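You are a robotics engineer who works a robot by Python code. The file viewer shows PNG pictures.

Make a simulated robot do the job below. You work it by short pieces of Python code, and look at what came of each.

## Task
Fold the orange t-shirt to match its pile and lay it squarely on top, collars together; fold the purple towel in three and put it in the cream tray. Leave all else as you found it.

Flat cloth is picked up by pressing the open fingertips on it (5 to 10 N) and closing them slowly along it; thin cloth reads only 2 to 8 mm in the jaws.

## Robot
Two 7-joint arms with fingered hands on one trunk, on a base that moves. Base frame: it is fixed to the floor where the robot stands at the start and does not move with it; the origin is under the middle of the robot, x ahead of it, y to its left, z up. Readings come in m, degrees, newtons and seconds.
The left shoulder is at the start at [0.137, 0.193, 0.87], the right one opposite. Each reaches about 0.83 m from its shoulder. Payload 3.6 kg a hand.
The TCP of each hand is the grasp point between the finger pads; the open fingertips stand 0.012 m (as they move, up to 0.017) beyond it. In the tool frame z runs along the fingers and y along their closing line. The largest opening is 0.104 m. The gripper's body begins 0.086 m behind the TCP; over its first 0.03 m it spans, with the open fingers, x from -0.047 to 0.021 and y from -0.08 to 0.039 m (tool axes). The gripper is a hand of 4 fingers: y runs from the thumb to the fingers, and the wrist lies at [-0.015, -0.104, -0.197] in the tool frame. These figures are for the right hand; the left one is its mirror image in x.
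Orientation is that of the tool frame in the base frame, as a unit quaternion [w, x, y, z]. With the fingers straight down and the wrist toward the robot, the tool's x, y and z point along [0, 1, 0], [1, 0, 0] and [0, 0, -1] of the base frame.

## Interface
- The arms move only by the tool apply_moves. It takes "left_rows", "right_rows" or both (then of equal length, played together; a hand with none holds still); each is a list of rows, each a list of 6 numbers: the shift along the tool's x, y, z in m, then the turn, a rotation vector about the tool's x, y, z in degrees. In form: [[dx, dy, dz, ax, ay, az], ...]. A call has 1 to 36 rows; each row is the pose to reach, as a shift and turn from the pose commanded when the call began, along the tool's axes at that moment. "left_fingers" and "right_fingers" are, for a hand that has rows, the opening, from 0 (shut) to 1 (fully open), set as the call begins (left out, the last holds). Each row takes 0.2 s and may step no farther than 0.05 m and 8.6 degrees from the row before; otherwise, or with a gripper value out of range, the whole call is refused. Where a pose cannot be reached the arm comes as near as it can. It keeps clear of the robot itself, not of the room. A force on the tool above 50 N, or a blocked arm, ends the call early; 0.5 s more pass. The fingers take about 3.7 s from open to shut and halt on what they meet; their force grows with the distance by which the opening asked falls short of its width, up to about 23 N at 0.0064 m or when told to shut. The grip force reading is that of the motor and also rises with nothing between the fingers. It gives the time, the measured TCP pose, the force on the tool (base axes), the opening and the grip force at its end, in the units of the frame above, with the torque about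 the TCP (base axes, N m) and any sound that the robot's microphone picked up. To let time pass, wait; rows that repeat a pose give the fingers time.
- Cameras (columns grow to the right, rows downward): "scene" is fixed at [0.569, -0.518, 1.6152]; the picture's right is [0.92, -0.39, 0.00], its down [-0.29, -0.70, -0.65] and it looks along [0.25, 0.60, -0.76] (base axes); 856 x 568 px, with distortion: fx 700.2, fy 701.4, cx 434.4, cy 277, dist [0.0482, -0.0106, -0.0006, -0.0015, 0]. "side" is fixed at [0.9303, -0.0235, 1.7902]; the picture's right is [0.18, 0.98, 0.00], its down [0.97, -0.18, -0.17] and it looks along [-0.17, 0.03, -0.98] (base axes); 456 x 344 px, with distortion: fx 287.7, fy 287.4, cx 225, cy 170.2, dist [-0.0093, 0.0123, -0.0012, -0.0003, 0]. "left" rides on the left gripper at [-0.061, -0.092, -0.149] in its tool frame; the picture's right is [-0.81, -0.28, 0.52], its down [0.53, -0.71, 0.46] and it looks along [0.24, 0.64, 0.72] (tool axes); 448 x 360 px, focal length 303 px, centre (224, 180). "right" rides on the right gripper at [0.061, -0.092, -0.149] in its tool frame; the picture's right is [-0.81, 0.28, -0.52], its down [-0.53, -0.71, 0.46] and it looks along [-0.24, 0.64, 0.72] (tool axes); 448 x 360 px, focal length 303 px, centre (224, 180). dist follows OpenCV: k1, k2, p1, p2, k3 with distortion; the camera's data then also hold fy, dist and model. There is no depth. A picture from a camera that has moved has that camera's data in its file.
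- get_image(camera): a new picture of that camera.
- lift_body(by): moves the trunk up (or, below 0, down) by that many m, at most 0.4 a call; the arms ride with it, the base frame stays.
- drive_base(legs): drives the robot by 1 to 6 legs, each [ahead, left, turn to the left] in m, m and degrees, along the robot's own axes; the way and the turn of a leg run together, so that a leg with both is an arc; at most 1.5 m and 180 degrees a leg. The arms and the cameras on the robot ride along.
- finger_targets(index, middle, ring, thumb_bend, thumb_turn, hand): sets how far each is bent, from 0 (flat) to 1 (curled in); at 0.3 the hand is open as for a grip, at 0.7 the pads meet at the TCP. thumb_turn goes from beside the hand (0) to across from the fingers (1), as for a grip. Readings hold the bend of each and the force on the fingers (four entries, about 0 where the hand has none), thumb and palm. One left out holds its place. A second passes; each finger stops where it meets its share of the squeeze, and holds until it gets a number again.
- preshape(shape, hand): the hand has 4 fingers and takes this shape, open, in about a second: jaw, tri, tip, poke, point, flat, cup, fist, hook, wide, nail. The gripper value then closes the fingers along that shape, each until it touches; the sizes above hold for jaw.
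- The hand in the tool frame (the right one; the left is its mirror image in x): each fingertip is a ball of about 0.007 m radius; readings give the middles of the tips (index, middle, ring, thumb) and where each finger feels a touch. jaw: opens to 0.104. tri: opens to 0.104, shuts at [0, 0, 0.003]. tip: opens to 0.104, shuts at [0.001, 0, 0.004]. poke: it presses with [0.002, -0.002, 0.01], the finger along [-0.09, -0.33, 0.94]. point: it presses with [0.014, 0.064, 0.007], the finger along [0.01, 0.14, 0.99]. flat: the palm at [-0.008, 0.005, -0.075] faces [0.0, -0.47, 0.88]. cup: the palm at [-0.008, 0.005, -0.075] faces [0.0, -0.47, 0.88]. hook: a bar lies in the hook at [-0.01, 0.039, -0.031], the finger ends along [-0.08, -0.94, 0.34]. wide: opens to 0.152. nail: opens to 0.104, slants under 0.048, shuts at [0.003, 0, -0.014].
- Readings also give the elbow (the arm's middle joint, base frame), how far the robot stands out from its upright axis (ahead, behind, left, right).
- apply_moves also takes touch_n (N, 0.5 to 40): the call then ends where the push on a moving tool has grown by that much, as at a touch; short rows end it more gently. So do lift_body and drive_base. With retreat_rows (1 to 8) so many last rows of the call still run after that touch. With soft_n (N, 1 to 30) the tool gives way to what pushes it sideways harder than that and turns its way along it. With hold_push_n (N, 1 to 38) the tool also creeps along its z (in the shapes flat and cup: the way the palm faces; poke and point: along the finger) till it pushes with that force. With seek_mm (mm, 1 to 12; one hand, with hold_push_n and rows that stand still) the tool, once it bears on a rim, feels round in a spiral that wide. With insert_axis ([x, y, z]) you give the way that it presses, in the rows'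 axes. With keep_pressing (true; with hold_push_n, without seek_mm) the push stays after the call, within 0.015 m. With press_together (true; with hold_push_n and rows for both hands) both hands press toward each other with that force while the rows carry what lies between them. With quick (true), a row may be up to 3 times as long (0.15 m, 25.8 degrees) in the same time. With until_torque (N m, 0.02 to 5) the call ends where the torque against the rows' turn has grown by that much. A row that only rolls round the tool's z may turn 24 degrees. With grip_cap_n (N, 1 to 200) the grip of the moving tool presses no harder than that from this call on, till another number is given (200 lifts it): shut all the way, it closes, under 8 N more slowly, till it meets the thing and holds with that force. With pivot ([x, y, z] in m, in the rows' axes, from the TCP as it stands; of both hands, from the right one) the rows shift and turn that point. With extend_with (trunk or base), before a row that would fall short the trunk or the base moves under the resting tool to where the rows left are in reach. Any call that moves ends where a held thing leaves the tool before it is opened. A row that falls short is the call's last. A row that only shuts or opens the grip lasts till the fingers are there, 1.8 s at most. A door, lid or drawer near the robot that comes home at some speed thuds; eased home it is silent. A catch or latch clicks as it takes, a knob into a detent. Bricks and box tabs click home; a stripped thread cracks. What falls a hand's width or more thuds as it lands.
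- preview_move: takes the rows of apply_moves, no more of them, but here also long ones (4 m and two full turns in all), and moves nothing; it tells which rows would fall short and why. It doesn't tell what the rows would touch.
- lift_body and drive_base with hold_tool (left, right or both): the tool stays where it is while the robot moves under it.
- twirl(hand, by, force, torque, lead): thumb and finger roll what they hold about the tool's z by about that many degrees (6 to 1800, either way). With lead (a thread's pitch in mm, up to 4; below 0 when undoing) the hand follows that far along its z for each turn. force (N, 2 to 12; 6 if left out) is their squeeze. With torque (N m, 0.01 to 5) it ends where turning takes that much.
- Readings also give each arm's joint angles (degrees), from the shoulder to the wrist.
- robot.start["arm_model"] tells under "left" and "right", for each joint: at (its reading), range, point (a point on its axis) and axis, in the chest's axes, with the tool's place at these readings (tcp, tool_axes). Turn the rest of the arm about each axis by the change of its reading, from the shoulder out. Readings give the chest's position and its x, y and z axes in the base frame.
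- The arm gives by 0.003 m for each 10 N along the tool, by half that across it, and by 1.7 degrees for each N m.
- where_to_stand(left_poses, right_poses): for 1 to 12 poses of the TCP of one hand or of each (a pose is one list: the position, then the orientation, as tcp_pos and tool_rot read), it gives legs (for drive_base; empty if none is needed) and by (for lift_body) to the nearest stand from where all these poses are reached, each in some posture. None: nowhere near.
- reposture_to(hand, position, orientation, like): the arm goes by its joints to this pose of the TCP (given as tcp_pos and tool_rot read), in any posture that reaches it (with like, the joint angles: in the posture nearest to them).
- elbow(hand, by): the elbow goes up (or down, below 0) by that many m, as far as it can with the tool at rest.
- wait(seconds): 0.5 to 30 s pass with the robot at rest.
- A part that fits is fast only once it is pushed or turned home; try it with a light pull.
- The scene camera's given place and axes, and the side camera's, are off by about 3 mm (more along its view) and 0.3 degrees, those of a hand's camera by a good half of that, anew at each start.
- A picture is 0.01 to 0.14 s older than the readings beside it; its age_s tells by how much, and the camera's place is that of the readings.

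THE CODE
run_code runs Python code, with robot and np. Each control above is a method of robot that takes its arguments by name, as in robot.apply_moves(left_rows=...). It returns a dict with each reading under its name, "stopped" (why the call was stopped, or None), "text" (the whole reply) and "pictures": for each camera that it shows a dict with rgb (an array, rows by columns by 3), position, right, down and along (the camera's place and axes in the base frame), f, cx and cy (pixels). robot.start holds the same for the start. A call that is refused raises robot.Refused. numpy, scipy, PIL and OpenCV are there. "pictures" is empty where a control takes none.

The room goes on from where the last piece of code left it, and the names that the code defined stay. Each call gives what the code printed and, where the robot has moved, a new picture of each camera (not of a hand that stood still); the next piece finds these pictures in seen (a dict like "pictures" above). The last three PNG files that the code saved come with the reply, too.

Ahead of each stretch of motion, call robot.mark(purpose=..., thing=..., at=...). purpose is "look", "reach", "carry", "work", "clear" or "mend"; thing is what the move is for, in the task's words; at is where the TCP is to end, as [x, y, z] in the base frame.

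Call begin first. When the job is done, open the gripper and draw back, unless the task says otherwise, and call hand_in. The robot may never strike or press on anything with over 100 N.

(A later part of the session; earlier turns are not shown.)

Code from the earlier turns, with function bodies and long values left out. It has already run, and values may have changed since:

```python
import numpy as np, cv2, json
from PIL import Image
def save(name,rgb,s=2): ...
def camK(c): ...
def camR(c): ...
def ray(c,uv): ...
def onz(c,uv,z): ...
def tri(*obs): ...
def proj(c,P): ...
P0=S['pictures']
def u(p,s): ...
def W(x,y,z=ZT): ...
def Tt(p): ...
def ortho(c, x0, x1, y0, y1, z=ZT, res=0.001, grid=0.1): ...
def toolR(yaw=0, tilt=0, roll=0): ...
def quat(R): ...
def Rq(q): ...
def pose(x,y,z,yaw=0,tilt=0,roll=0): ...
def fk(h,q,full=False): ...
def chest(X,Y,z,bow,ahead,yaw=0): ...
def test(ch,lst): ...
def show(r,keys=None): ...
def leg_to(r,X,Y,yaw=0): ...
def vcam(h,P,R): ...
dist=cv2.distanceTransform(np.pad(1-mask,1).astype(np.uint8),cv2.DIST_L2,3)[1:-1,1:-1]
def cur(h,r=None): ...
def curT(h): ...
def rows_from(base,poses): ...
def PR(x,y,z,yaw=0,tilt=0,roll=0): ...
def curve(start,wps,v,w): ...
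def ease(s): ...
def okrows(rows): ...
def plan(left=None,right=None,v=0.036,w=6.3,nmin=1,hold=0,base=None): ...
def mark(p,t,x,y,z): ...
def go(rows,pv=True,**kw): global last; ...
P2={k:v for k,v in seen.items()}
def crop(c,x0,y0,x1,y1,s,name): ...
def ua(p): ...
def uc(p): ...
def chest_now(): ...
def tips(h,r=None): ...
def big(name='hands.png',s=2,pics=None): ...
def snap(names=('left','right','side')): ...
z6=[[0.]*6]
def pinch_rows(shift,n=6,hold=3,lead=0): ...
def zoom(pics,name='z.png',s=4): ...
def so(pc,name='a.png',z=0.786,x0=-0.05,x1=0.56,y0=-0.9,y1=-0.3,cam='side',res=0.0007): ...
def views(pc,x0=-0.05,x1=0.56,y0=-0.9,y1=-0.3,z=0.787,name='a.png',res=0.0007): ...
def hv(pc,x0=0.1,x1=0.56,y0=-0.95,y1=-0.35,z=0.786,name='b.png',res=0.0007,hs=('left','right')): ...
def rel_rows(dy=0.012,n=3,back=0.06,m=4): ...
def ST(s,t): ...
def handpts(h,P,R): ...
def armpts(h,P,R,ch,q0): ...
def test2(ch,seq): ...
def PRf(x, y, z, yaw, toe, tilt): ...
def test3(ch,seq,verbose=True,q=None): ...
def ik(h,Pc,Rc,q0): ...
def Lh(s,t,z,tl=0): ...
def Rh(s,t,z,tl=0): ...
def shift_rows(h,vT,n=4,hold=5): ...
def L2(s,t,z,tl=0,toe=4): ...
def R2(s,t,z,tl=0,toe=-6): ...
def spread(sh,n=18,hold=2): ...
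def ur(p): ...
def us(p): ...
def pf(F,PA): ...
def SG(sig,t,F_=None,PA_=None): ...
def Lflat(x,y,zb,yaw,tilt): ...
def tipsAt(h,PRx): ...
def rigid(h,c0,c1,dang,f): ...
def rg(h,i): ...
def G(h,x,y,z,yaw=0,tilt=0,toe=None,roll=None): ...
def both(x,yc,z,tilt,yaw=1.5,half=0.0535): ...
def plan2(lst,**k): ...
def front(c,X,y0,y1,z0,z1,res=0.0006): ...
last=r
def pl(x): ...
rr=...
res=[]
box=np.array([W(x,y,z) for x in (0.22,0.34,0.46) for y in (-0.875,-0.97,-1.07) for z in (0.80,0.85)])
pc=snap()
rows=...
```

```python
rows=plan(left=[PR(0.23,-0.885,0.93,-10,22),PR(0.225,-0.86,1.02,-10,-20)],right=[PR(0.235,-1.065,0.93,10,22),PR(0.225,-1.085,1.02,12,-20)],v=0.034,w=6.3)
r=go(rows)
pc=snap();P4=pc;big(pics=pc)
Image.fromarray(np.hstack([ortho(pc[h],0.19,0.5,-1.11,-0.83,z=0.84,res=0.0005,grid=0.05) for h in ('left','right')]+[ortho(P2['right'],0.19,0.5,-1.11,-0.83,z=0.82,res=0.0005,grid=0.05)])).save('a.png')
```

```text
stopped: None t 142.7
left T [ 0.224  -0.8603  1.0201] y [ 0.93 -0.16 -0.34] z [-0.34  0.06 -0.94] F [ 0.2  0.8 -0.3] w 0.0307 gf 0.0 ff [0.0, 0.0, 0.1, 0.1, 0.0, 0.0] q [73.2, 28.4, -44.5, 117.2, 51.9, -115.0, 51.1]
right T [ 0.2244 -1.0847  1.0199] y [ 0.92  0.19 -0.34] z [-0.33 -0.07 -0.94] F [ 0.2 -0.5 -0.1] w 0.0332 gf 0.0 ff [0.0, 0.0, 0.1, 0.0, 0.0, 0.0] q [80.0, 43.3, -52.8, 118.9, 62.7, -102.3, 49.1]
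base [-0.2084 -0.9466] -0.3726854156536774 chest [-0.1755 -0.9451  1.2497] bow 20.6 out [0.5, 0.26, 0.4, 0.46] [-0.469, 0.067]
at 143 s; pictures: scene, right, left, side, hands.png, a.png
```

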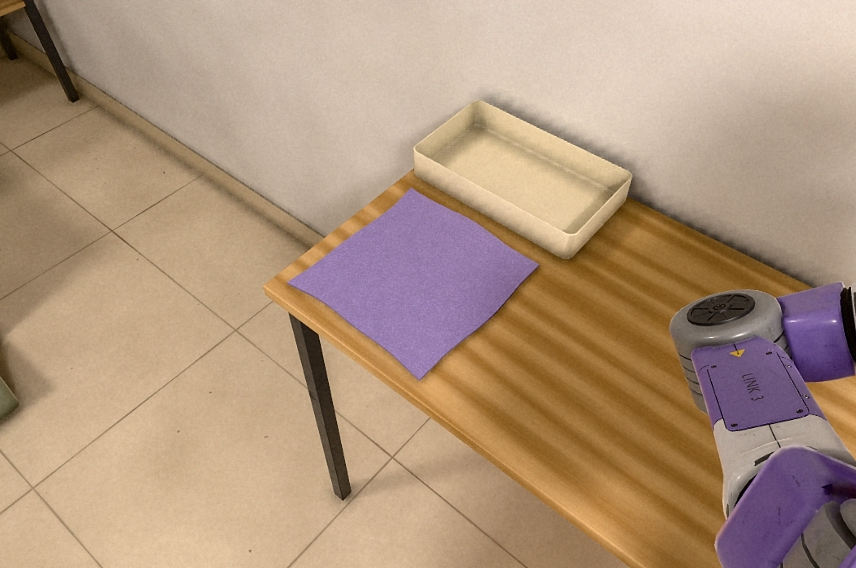

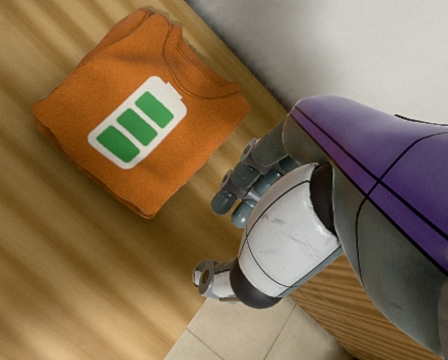

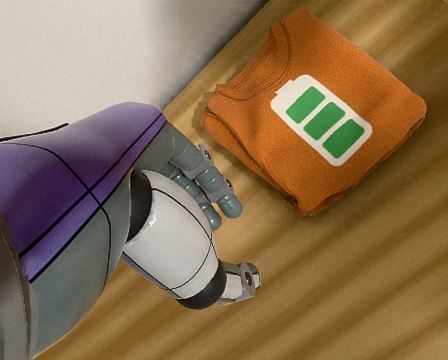

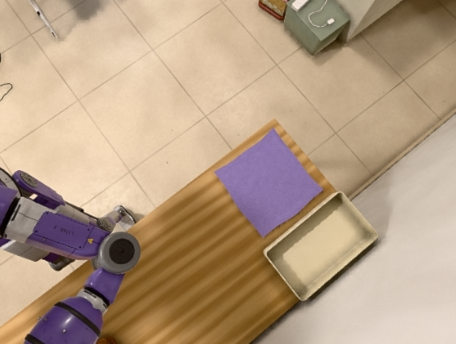

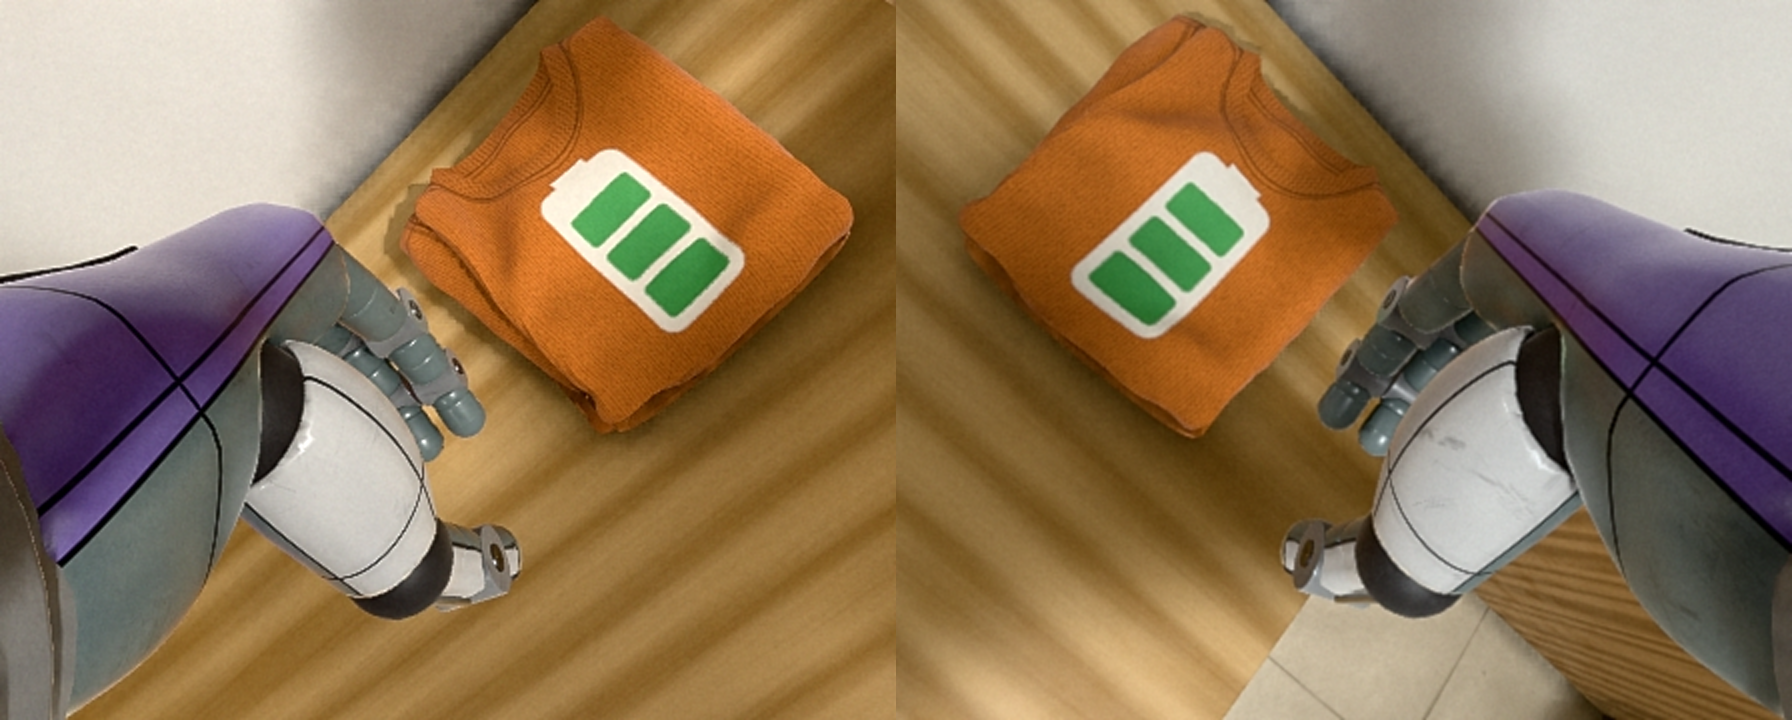

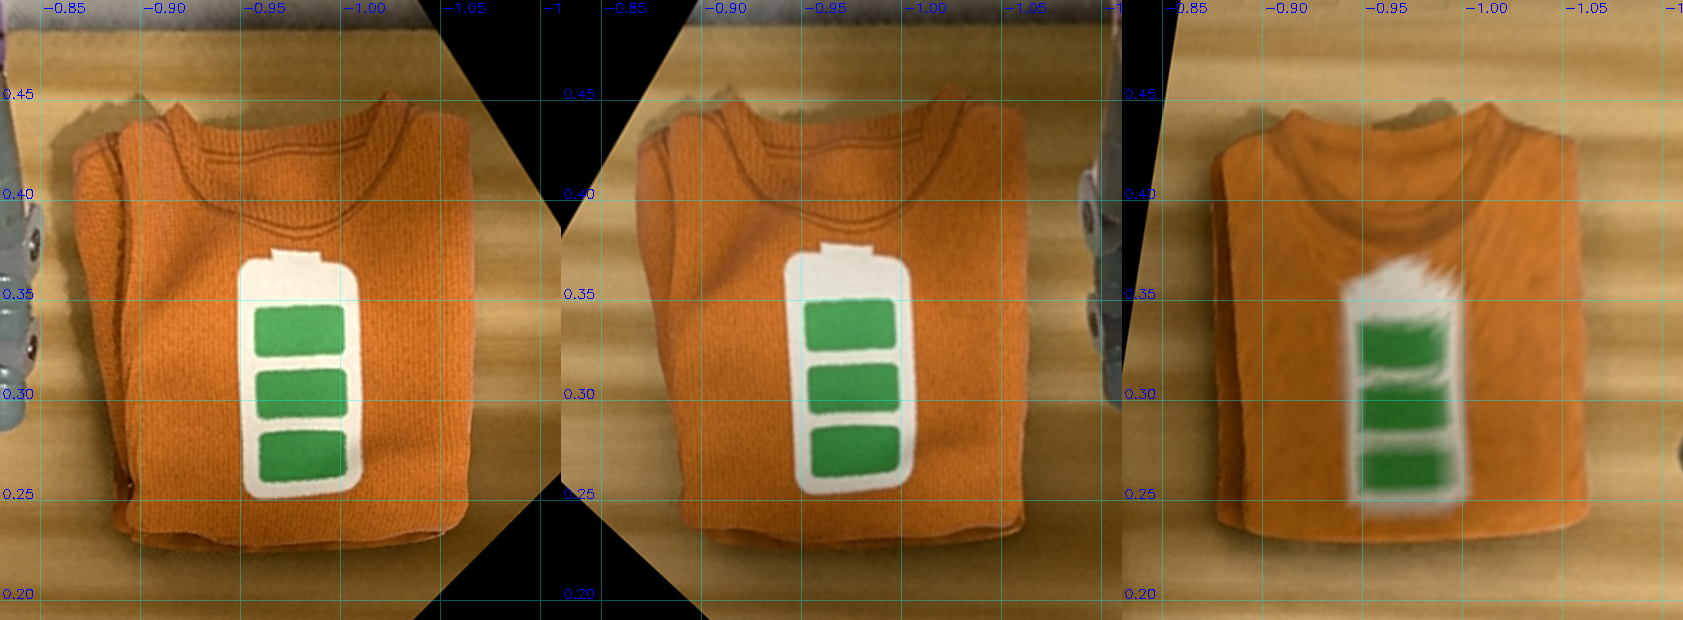

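```python
def ub(p,off=0): return u((p[0]-off,p[1]),2)
for n,a,b in [('collar L',(432,168),(1255,52)),('collar R',(543,48),(1366,168)),('shoulder R',(603,16),(1396,213)),('hem corner',(402,243),(1180,14)),('shoulder L',(413,208),(1222,30)),('bar1',(610,209),(1204,219)),('bar3',(687,278),(1132,289)),('tab',(565,174),(1243,184)),('near L',(612,420),(962,213)),('near R',(853,213),(1197,428))]:
    p,e=tri((pc['left'],ub(a)),(pc['right'],ub(b,896)));print(n,Tt(p),e)
# dense height by plane sweep
zs=np.arange(0.80,0.885,0.002);cost=[]
for z in zs:
    A=[cv2.cvtColor(ortho(pc[h],0.22,0.46,-1.08,-0.86,z=z,res=0.0007,grid=0),cv2.COLOR_RGB2GRAY).astype(np.float32) for h in ('left','right')]
    A=[cv2.GaussianBlur(a,(0,0),1)-cv2.GaussianBlur(a,(0,0),6) for a in A]
    g=lambda x:cv2.GaussianBlur(x,(0,0),11)
    cost.append(g(A[0]*A[1])/np.sqrt(g(A[0]**2)*g(A[1]**2)+1e-6))
H=zs[np.argmax(cost,0)];print(np.round(H[20::38,20::38],3));print(np.round(np.max(cost,0)[20::38,20::38],1))
crop(pc['left'],185,60,335,230,6,'c.png')
```

```text
collar L [ 0.4411 -0.9188  0.852 ] [0.0006, 0.0006]
collar R [ 0.4415 -1.0208  0.8553] [0.0006, 0.0006]
shoulder R [ 0.4247 -1.0552  0.8625] [0.0024, 0.0024]
hem corner [ 0.4259 -0.8691  0.8396] [0.0024, 0.0024]
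shoulder L [ 0.4426 -0.8907  0.8372] [0.0028, 0.0028]
bar1 [ 0.3281 -0.9766  0.8573] [0.001, 0.001]
bar3 [ 0.2693 -0.9784  0.853 ] [0.0013, 0.0013]
tab [ 0.3684 -0.975   0.8493] [0.0001, 0.0001]
near L [ 0.2367 -0.8979  0.8578] [0.0018, 0.0018]
near R [ 0.2386 -1.0563  0.8495] [0.0005, 0.0005]
[[0.836 0.854 0.872 0.872 0.872 0.884 0.852 0.828]
 [0.866 0.858 0.844 0.884 0.884 0.858 0.854 0.844]
 [0.88  0.86  0.84  0.884 0.804 0.858 0.86  0.848]
 [0.808 0.86  0.862 0.866 0.836 0.846 0.856 0.852]
 [0.814 0.862 0.858 0.858 0.872 0.852 0.852 0.85 ]
 [0.82  0.86  0.854 0.854 0.884 0.852 0.848 0.85 ]
 [0.832 0.85  0.854 0.854 0.884 0.85  0.85  0.852]
 [0.836 0.85  0.854 0.852 0.876 0.856 0.856 0.85 ]
 [0.802 0.8   0.822 0.852 0.884 0.87  0.862 0.828]]
[[0.2 0.3 0.6 0.7 0.7 0.7 0.4 0.2]
 [0.1 0.5 0.5 0.5 0.3 0.4 0.6 0.3]
 [0.2 0.7 0.5 0.2 0.2 0.8 0.2 0.3]
 [0.3 0.7 0.6 0.3 0.2 0.6 0.2 0.7]
 [0.5 0.6 0.7 0.8 0.3 0.9 0.3 0.3]
 [0.4 0.6 0.7 0.7 0.5 0.9 0.3 0.8]
 [0.5 0.3 0.7 0.8 0.5 0.8 0.5 0.9]
 [0.6 0.4 0.7 0.8 0.6 0.7 0.5 0.9]
 [0.6 0.5 0.7 0.5 0.9 0.6 0.4 0.3]]
at 143 s; pictures: c.png
```

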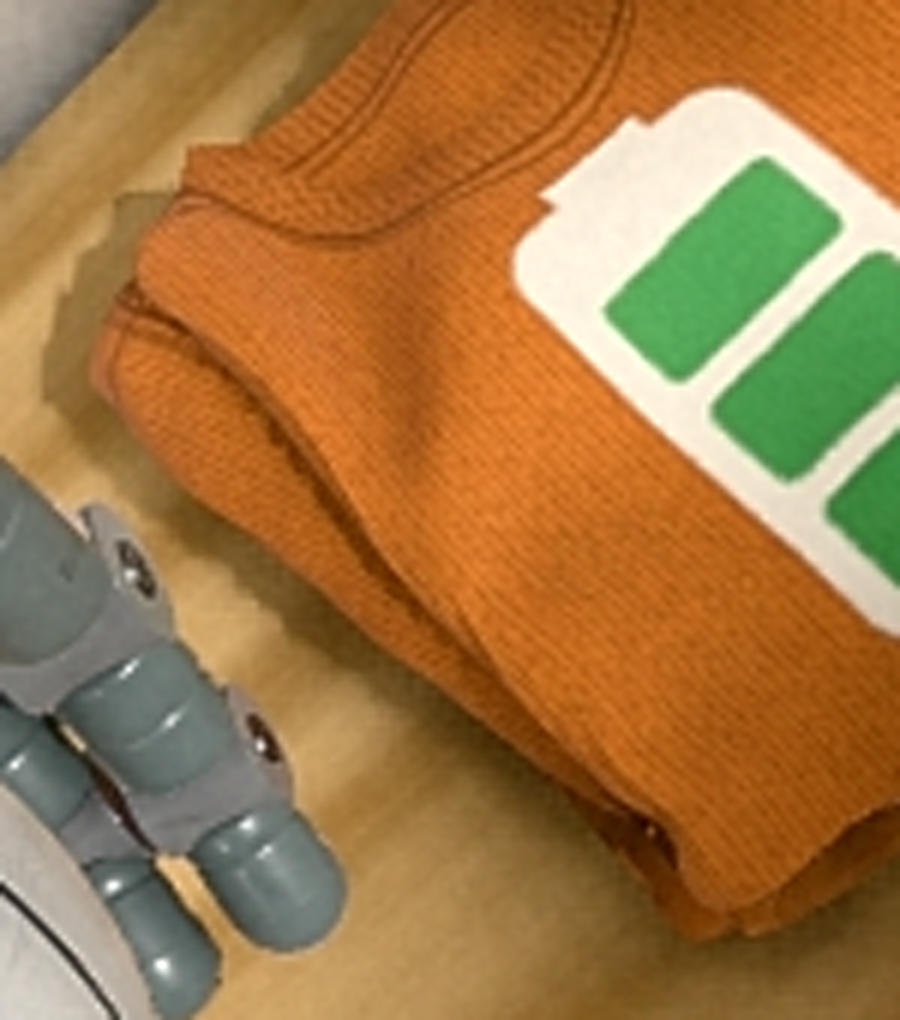

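```python
for n,a in dict(box=(316,56),box2=(350,20),cab=(347,42),red=(280,20)).items(): print(n,Tt(onz(P0['side'],a,0.0)))
Image.fromarray(np.hstack([ortho(pc[h],-0.03,0.56,-0.37,0.03,z=0.786,res=0.0006,grid=0.05) for h in ('side','scene')])).save('a.png')
for Xb in (-0.27,-0.31):
    print(Xb);test3(chest(Xb,-0.17,1.249,20.6,0.032),[(G('left',x,-0.075,z,0,tl,0,3),G('right',x,-0.265,z,0,tl,0,3)) for x,z,tl in [(0.035,0.82,0),(0.0,0.81,-5),(0.06,0.87,-25),(0.16,0.82,-50),(0.26,0.8,0),(0.1,0.83,35),(0.1,0.92,0),(0.42,0.8,0)]])
mark('reach','purple towel',0.035,-0.265,0.80)
r=robot.drive_base(legs=[leg_to(last,-0.30,-0.17)]);last=r;show(r)
```

```text
box [-0.3114  0.7916  0.    ]
box2 [-0.373   1.1582  0.    ]
cab [-0.2601  1.0287  0.    ]
red [-0.6721  0.7731  0.    ]
Traceback (most recent call last):
  File "code58", line 3, in <module>
    Image.fromarray(np.hstack([ortho(pc[h],-0.03,0.56,-0.37,0.03,z=0.786,res=0.0006,grid=0.05) for h in ('side','scene')])).save('a.png')
                                     ~~^^^
KeyError: 'scene'
at 143 s; pictures: none, as the robot has not moved
```

```python
P5=snap(('side','scene'))
Image.fromarray(np.hstack([ortho(P5[h],-0.03,0.56,-0.37,0.03,z=0.786,res=0.0006,grid=0.05) for h in ('side','scene')])).save('a.png')
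for Xb in (-0.27,-0.31):
    print(Xb);test3(chest(Xb,-0.17,1.249,20.6,0.032),[(G('left',x,-0.075,z,0,tl,0,3),G('right',x,-0.265,z,0,tl,0,3)) for x,z,tl in [(0.035,0.82,0),(0.0,0.81,-5),(0.06,0.87,-25),(0.16,0.82,-50),(0.26,0.8,0),(0.1,0.83,35),(0.1,0.92,0),(0.42,0.8,0)]])
mark('reach','purple towel',0.035,-0.265,0.80)
r=robot.drive_base(legs=[leg_to(last,-0.30,-0.17)]);last=r;show(r)
```

```text
-0.27
L [ 15.  36. -47. 136. -10. -81.  59.] 0.000  8 R [ 20.  40. -53. 136.  -9. -82.  65.] 0.000  8 clear 0.040 (7, 7)
L [  3.  29. -38. 137. -11. -81.  48.] 0.000  7 R [  6.  32. -41. 137. -10. -82.  52.] 0.000  7 clear 0.040 (7, 7)
L [ 61.  44. -67. 128.  43. -93.  75.] 0.000 16 R [ 70.  46. -77. 128.  46. -88.  79.] 0.000 16 clear 0.040 (7, 7)
L [ 83.  27. -86.  74.  80. -82.  48.] 0.000 33 R [ 84.  27. -87.  74.  81. -82.  48.] 0.000 33 clear 0.040 (7, 7)
L [ 64.  34. -71.  93.  20. -62.  67.] 0.000 51 R [ 65.  34. -72.  93.  20. -62.  67.] 0.000 51 clear 0.040 (7, 7)
L [ 12.  38. -55. 122. -58. -59.  87.] 0.000 22 R [ 14.  39. -57. 122. -58. -60.  88.] 0.000 22 clear 0.040 (7, 7)
L [ 65.  47. -73. 140.  19. -93.  82.] 0.000  4 R [ 65.  48. -74. 140.  20. -93.  82.] 0.000  4 clear 0.040 (7, 7)
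L [ 80.   7. -67.  32.  40. -40.  35.] 0.000 30 R [ 80.   7. -67.  32.  40. -39.  35.] 0.000 30 clear 0.040 (7, 7)
-0.31
L [ 28.  39. -53. 131.  -3. -81.  64.] 0.000 13 R [ 33.  42. -60. 131.  -2. -81.  70.] 0.000 13 clear 0.040 (7, 7)
L [ 20.  37. -48. 133.  -2. -83.  60.] 0.000 11 R [ 25.  40. -54. 133.  -1. -84.  65.] 0.000 11 clear 0.040 (7, 7)
L [ 73.  44. -76. 120.  50. -86.  75.] 0.000 24 R [ 77.  44. -81. 120.  51. -83.  77.] 0.000 24 clear 0.040 (7, 7)
L [ 85.  21. -85.  59.  82. -83.  40.] 0.000 32 R [ 85.  21. -86.  59.  82. -82.  40.] 0.000 33 clear 0.040 (7, 7)
L [ 68.  29. -71.  83.  23. -58.  62.] 0.000 52 R [ 68.  29. -71.  83.  23. -58.  62.] 0.000 52 clear 0.040 (7, 7)
L [ 17.  36. -53. 118. -53. -56.  84.] 0.000 26 R [ 17.  36. -52. 118. -53. -56.  84.] 0.000 26 clear 0.040 (7, 7)
L [ 68.  46. -72. 133.  24. -88.  79.] 0.000 11 R [ 68.  46. -72. 133.  23. -88.  79.] 0.000 11 clear 0.040 (7, 7)
L [ 86.  -1. -76.  11.  59. -30.  23.] 0.022  9 R [ 86.  -1. -78.  11.  61. -30.  23.] 0.022  9 clear 0.040 (7, 7)
stopped: None t 150.2
left T [ 0.1372 -0.0769  1.02  ] y [ 0.93 -0.16 -0.34] z [-0.34  0.06 -0.94] F [-0.2  0.3 -0.4] w 0.0307 gf 0.0 ff [0.1, 0.0, 0.1, 0.1, 0.1, 0.1] q [73.1, 28.3, -44.5, 117.2, 51.7, -115.0, 51.0]
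right T [ 0.1369 -0.3007  1.0197] y [ 0.92  0.19 -0.34] z [-0.33 -0.07 -0.94] F [-0.1 -0.2 -0.1] w 0.0332 gf 0.0 ff [0.1, 0.1, 0.0, 0.0, 0.1, 0.0] q [79.9, 43.3, -52.8, 119.0, 62.5, -102.2, 49.2]
base [-0.2965 -0.1587] -0.5726854156536803 chest [-0.2629 -0.1607  1.2497] bow 20.6 out [0.5, 0.26, 0.4, 0.46] [-0.469, 0.067]
at 150 s; pictures: scene, right, left, side, a.png
```

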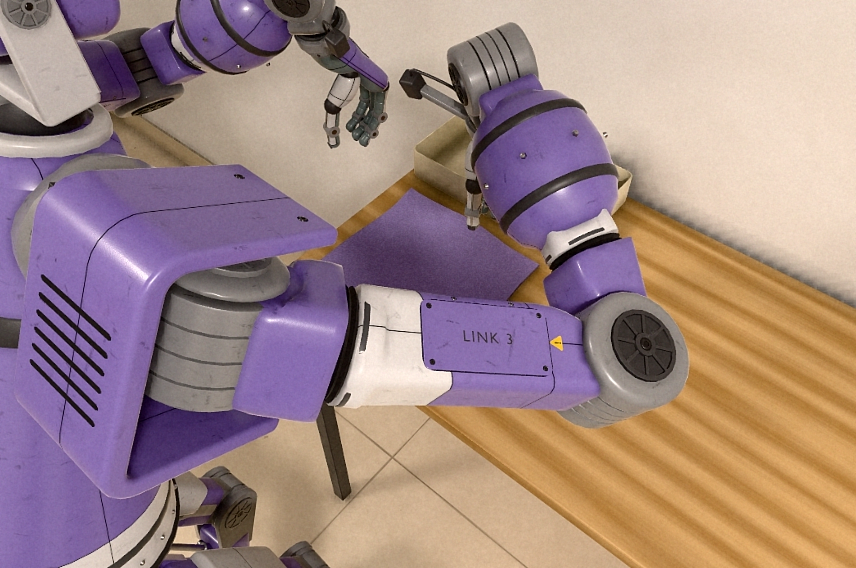

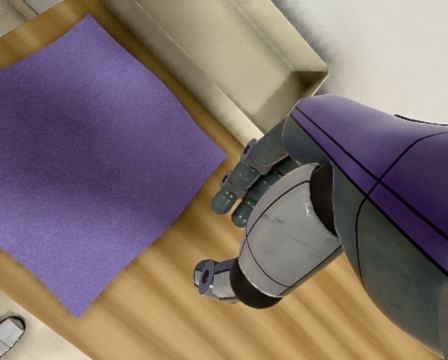

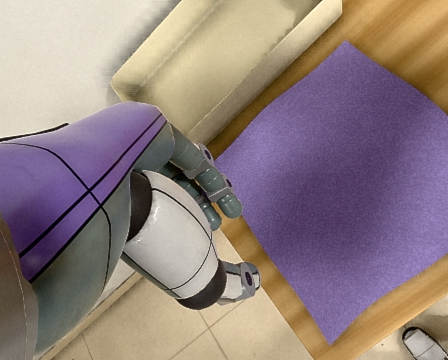

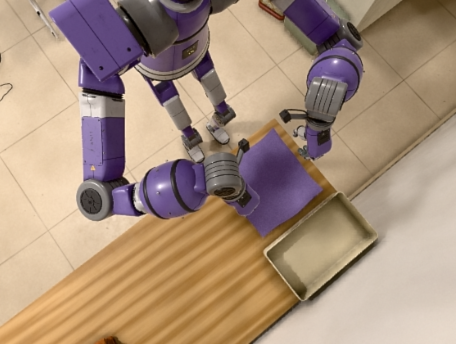

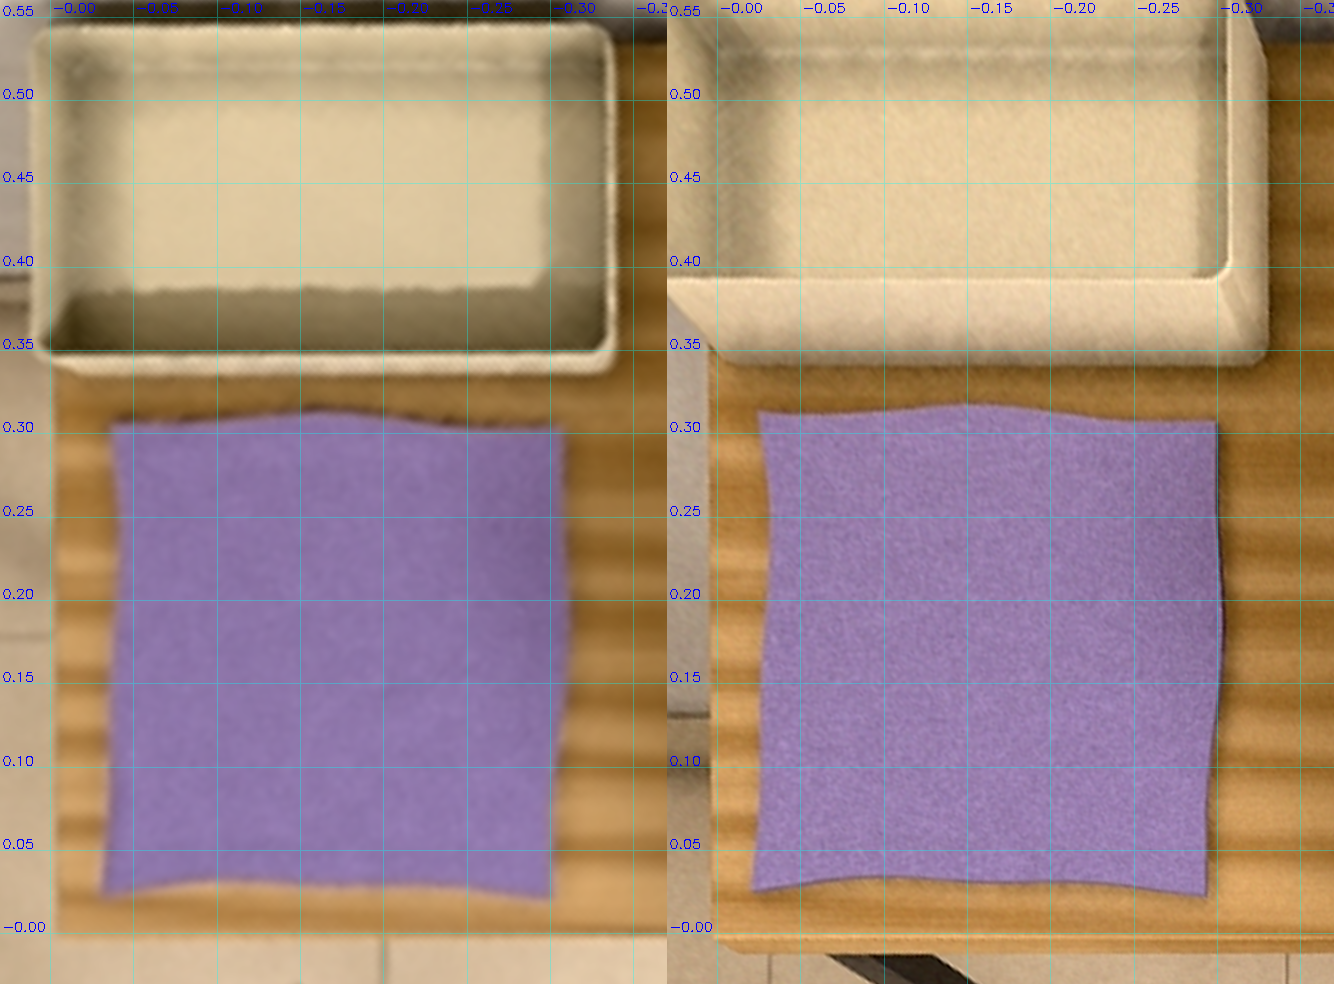

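```python
pc=dict(seen);P6=pc
Image.fromarray(np.hstack([ortho(pc[h],-0.03,0.40,-0.37,0.03,z=0.785,res=0.0005,grid=0.05) for h in ('left','right')])).save('a.png')
for n,a,b in [('B',(217,160),(89,15)),('C',(347,41),(226,155))]:
    p,e=tri((pc['left'],a),(pc['right'],b));print(n,Tt(p),e)
def TW(x,z,tl=0,dxl=0,dxr=0,yl=-0.07,yr=-0.258): return G('left',x+dxl,yl,z,0,tl,0,3),G('right',x+dxr,yr,z,0,tl,0,3)
def planT(lst,**k):
    b=[TW(*a) for a in lst];return plan(left=[x[0] for x in b],right=[x[1] for x in b],**k)
rows=planT([(0.10,0.90,-10),(0.04,0.82,0)],v=0.034,w=6)
r=go(rows,left_fingers=0.27,right_fingers=0.27)
print(tips('left'));print(tips('right'))
pc=snap();big(pics=pc);hv(pc,-0.03,0.17,-0.33,0.0,z=0.785,res=0.0004)
```

```text
B [ 0.2628 -0.0745  0.8663] [0.0015, 0.0015]
C [ 0.2924 -0.2982  0.8039] [0.0026, 0.0026]
stopped: None t 152.1
left T [ 0.0396 -0.0696  0.8199] y [ 1. -0.  0.] z [ 0.   -0.05 -1.  ] F [ 0.   0.  -0.3] w 0.0291 gf 0.1 ff [0.1, 0.0, 0.0, 0.0, 0.1, 0.0] q [38.5, 44.6, -67.8, 132.1, -2.7, -82.3, 76.7]
right T [ 0.0396 -0.2581  0.8194] y [ 1. -0.  0.] z [ 0.    0.06 -1.  ] F [-0.1 -0.5 -0.3] w 0.0279 gf 0.0 ff [0.0, 0.0, 0.0, 0.1, 0.1, 0.1] q [45.4, 46.8, -75.0, 131.9, -0.9, -81.2, 81.5]
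base [-0.2965 -0.1587] -0.5726854156536803 chest [-0.2628 -0.161   1.2496] bow 20.6 out [0.39, 0.26, 0.46, 0.47] [-0.469, 0.067]
[[ 0.0608 -0.0762  0.8163]
 [ 0.0605 -0.0594  0.816 ]
 [ 0.0616 -0.0429  0.8179]
 [ 0.0176 -0.0699  0.8164]]
[[ 0.0606 -0.2512  0.8156]
 [ 0.0605 -0.2687  0.8149]
 [ 0.0604 -0.2855  0.8176]
 [ 0.0177 -0.2577  0.8166]]
at 152 s; pictures: scene, right, left, side, a.png, hands.png, b.png
```

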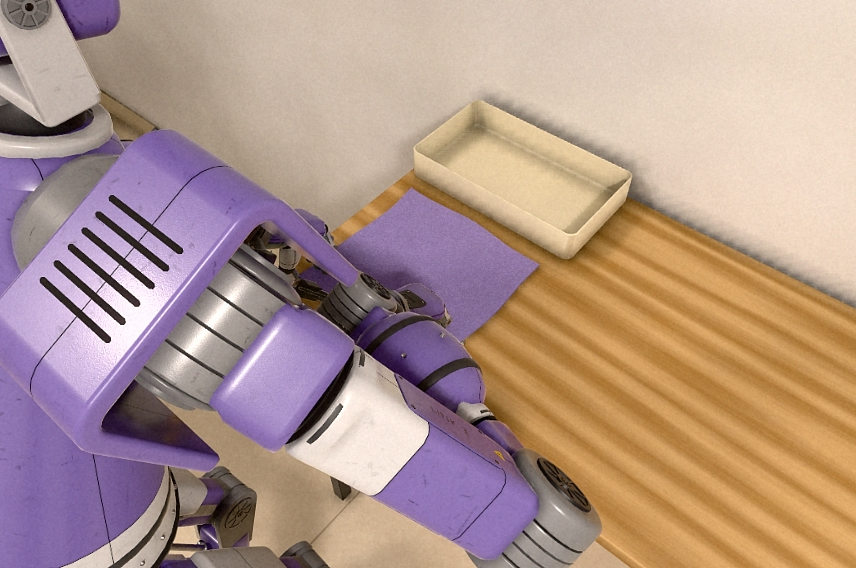

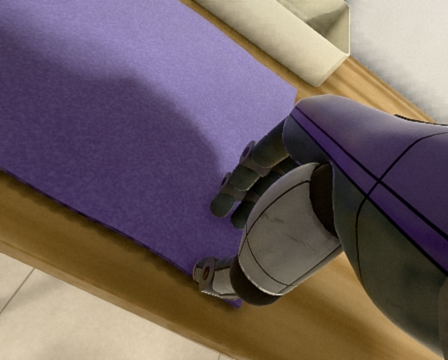

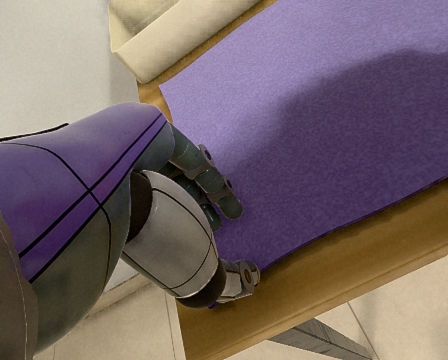

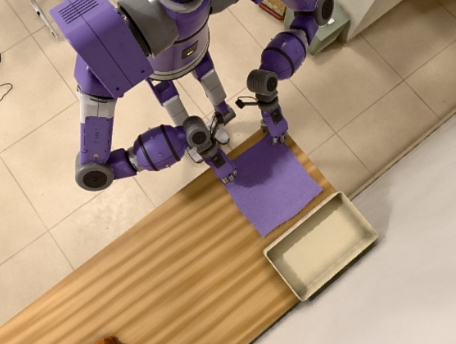

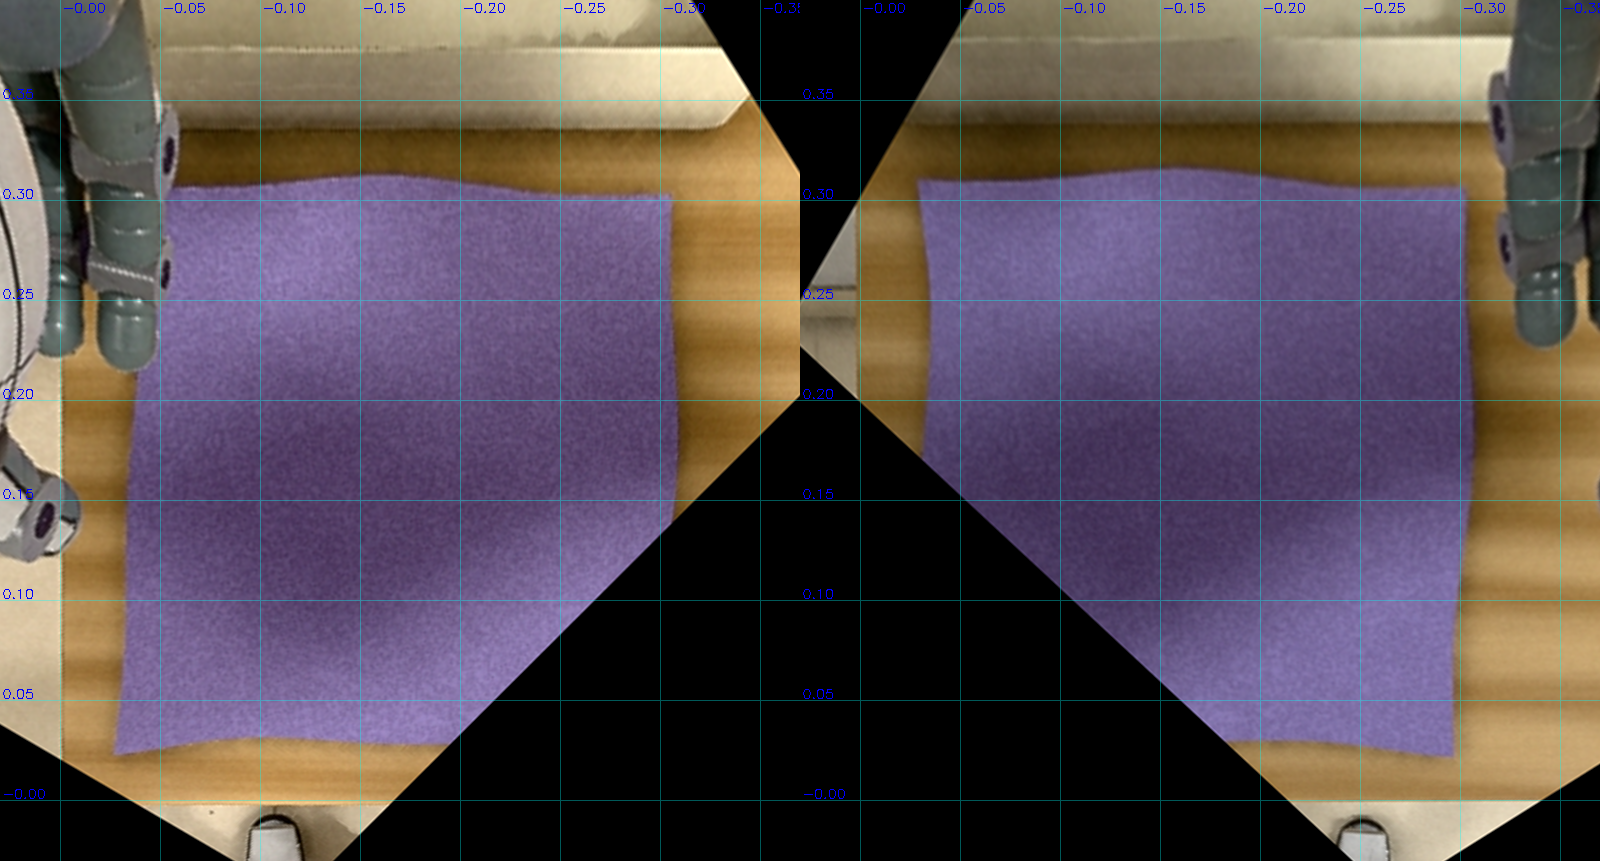

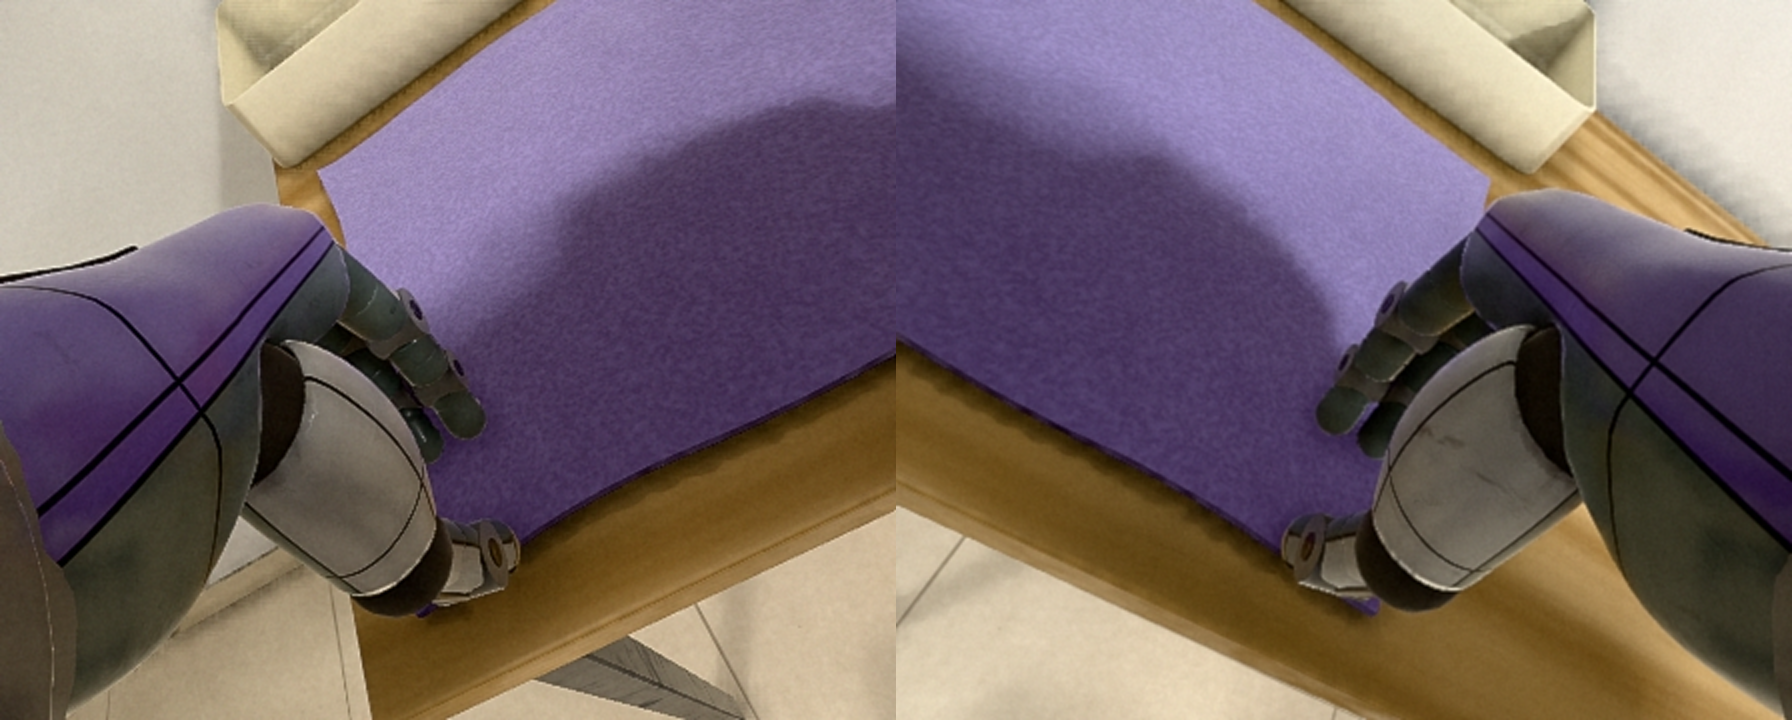

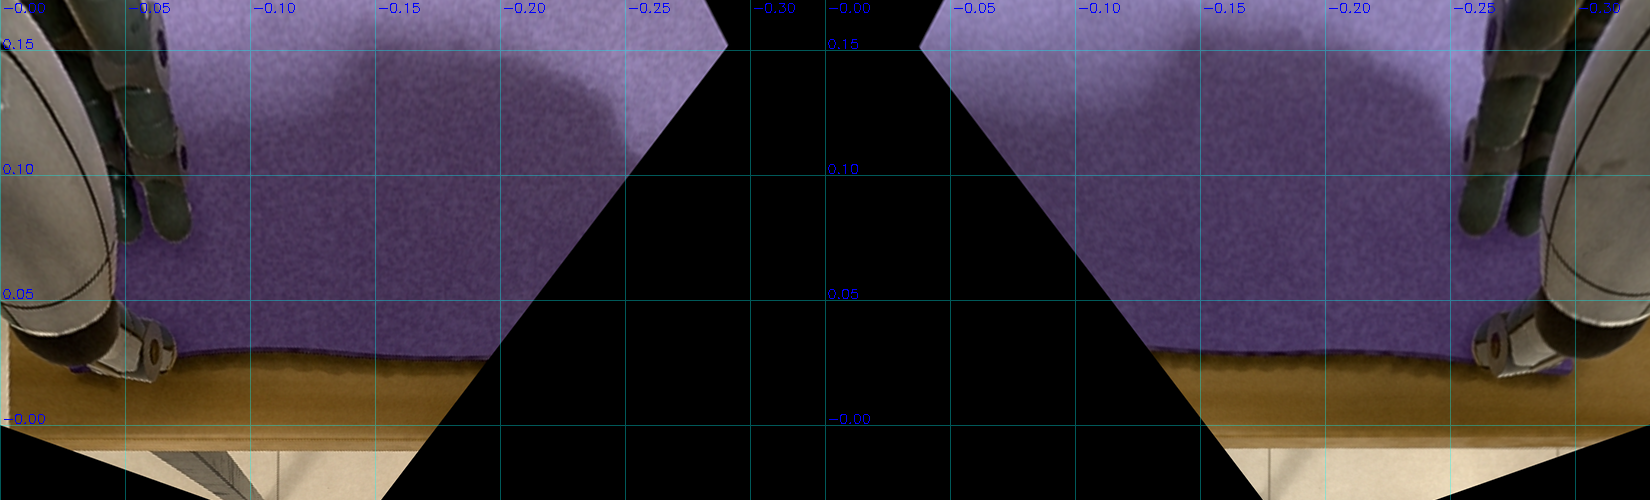

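```python
rows=planT([(0.043,0.806,3.5),(0.043,0.791,3.5)],v=0.005)
r=go(rows,touch_n=4,left_fingers=0.31,right_fingers=0.31)
r=go(dict(left_rows=z6*3,right_rows=z6*3),pv=False,hold_push_n=7)
print(tips('left'));print(tips('right'))
r=go(dict(left_rows=shift_rows('left',(0.008,0),5,3),right_rows=shift_rows('right',(0.008,0),5,3)),pv=False,hold_push_n=7,left_fingers=0,right_fingers=0)
print(tips('left'));print(tips('right'))
pc=snap();zoom(pc)
```

```text
stopped: stopped in row 6 (left hand): the force on the tool changed by as much as was asked; the commanded pose now lies on the row's line, as far along as the tool got t 154.1
left T [ 0.0429 -0.0702  0.7938] y [ 1.   -0.    0.05] z [ 0.05 -0.05 -1.  ] F [0.1 0.5 1.9] w 0.0325 gf 0.1 ff [0.1, 0.0, 0.0, 0.0, 0.0, 0.1] q [35.7, 43.8, -69.2, 127.4, -9.7, -77.2, 78.7]
right T [ 0.0431 -0.2577  0.7947] y [1.   0.   0.06] z [ 0.06  0.05 -1.  ] F [ 0.1 -0.   0.9] w 0.0322 gf 0.0 ff [0.0, 0.1, 0.0, 0.0, 0.0, 0.0] q [42.3, 45.7, -76.4, 127.4, -8.4, -77.0, 83.3]
base [-0.2965 -0.1587] -0.5726854156536803 chest [-0.2631 -0.1609  1.2495] bow 20.6 out [0.4, 0.26, 0.46, 0.46] [-0.469, 0.067]
stopped: None t 155.2
left T [ 0.0432 -0.0704  0.7933] y [ 1.   -0.    0.06] z [ 0.06 -0.05 -1.  ] F [-0.4  1.7  6.9] w 0.0332 gf 0.1 ff [0.0, 0.0, 0.0, 0.1, 4.3, 0.0] q [35.5, 43.7, -69.2, 127.1, -10.1, -76.9, 78.8]
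right T [ 0.0434 -0.2575  0.7937] y [ 1.   -0.    0.06] z [ 0.06  0.05 -1.  ] F [-0.6 -1.4  7.4] w 0.0307 gf 0.1 ff [0.0, 0.0, 0.1, 0.0, 2.5, 0.0] q [42.2, 45.6, -76.4, 127.1, -8.6, -76.7, 83.4]
base [-0.2965 -0.1587] -0.5726854156536803 chest [-0.2637 -0.1609  1.2497] bow 20.5 out [0.4, 0.26, 0.46, 0.46] [-0.469, 0.067]
[[ 0.066  -0.077   0.7906]
 [ 0.0663 -0.0597  0.7895]
 [ 0.0669 -0.0442  0.7929]
 [ 0.0191 -0.0703  0.7892]]
[[ 0.0661 -0.2516  0.7915]
 [ 0.0673 -0.2682  0.7898]
 [ 0.0674 -0.2864  0.7938]
 [ 0.02   -0.2581  0.7892]]
stopped: None t 157.3
left T [ 0.0528 -0.0707  0.794 ] y [ 1.   -0.    0.06] z [ 0.06 -0.05 -1.  ] F [ 0.5 -0.9  6.6] w 0.0 gf 23.8 ff [0.0, 0.1, 0.0, 0.0, 0.9, 0.0] q [36.4, 43.3, -68.5, 126.1, -9.0, -76.2, 78.2]
right T [ 0.0516 -0.257   0.7938] y [1.   0.   0.06] z [ 0.06  0.05 -1.  ] F [-0.2  1.7  4.7] w 0.0 gf 23.2 ff [0.0, 0.1, 0.1, 0.0, 0.0, 0.0] q [42.9, 45.2, -75.7, 126.1, -7.5, -76.1, 82.8]
base [-0.2965 -0.1587] -0.5726854156536803 chest [-0.2634 -0.1608  1.2495] bow 20.6 out [0.39, 0.26, 0.46, 0.46] [-0.469, 0.067]
[[ 0.0558 -0.0773  0.7899]
 [ 0.0546 -0.0594  0.7905]
 [ 0.0531 -0.0436  0.7917]
 [ 0.0425 -0.0708  0.7889]]
[[ 0.0568 -0.2498  0.7897]
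 [ 0.0561 -0.2661  0.7906]
 [ 0.0521 -0.2848  0.7921]
 [ 0.0433 -0.2574  0.7893]]
at 157 s; pictures: scene, right, left, side, z.png
```

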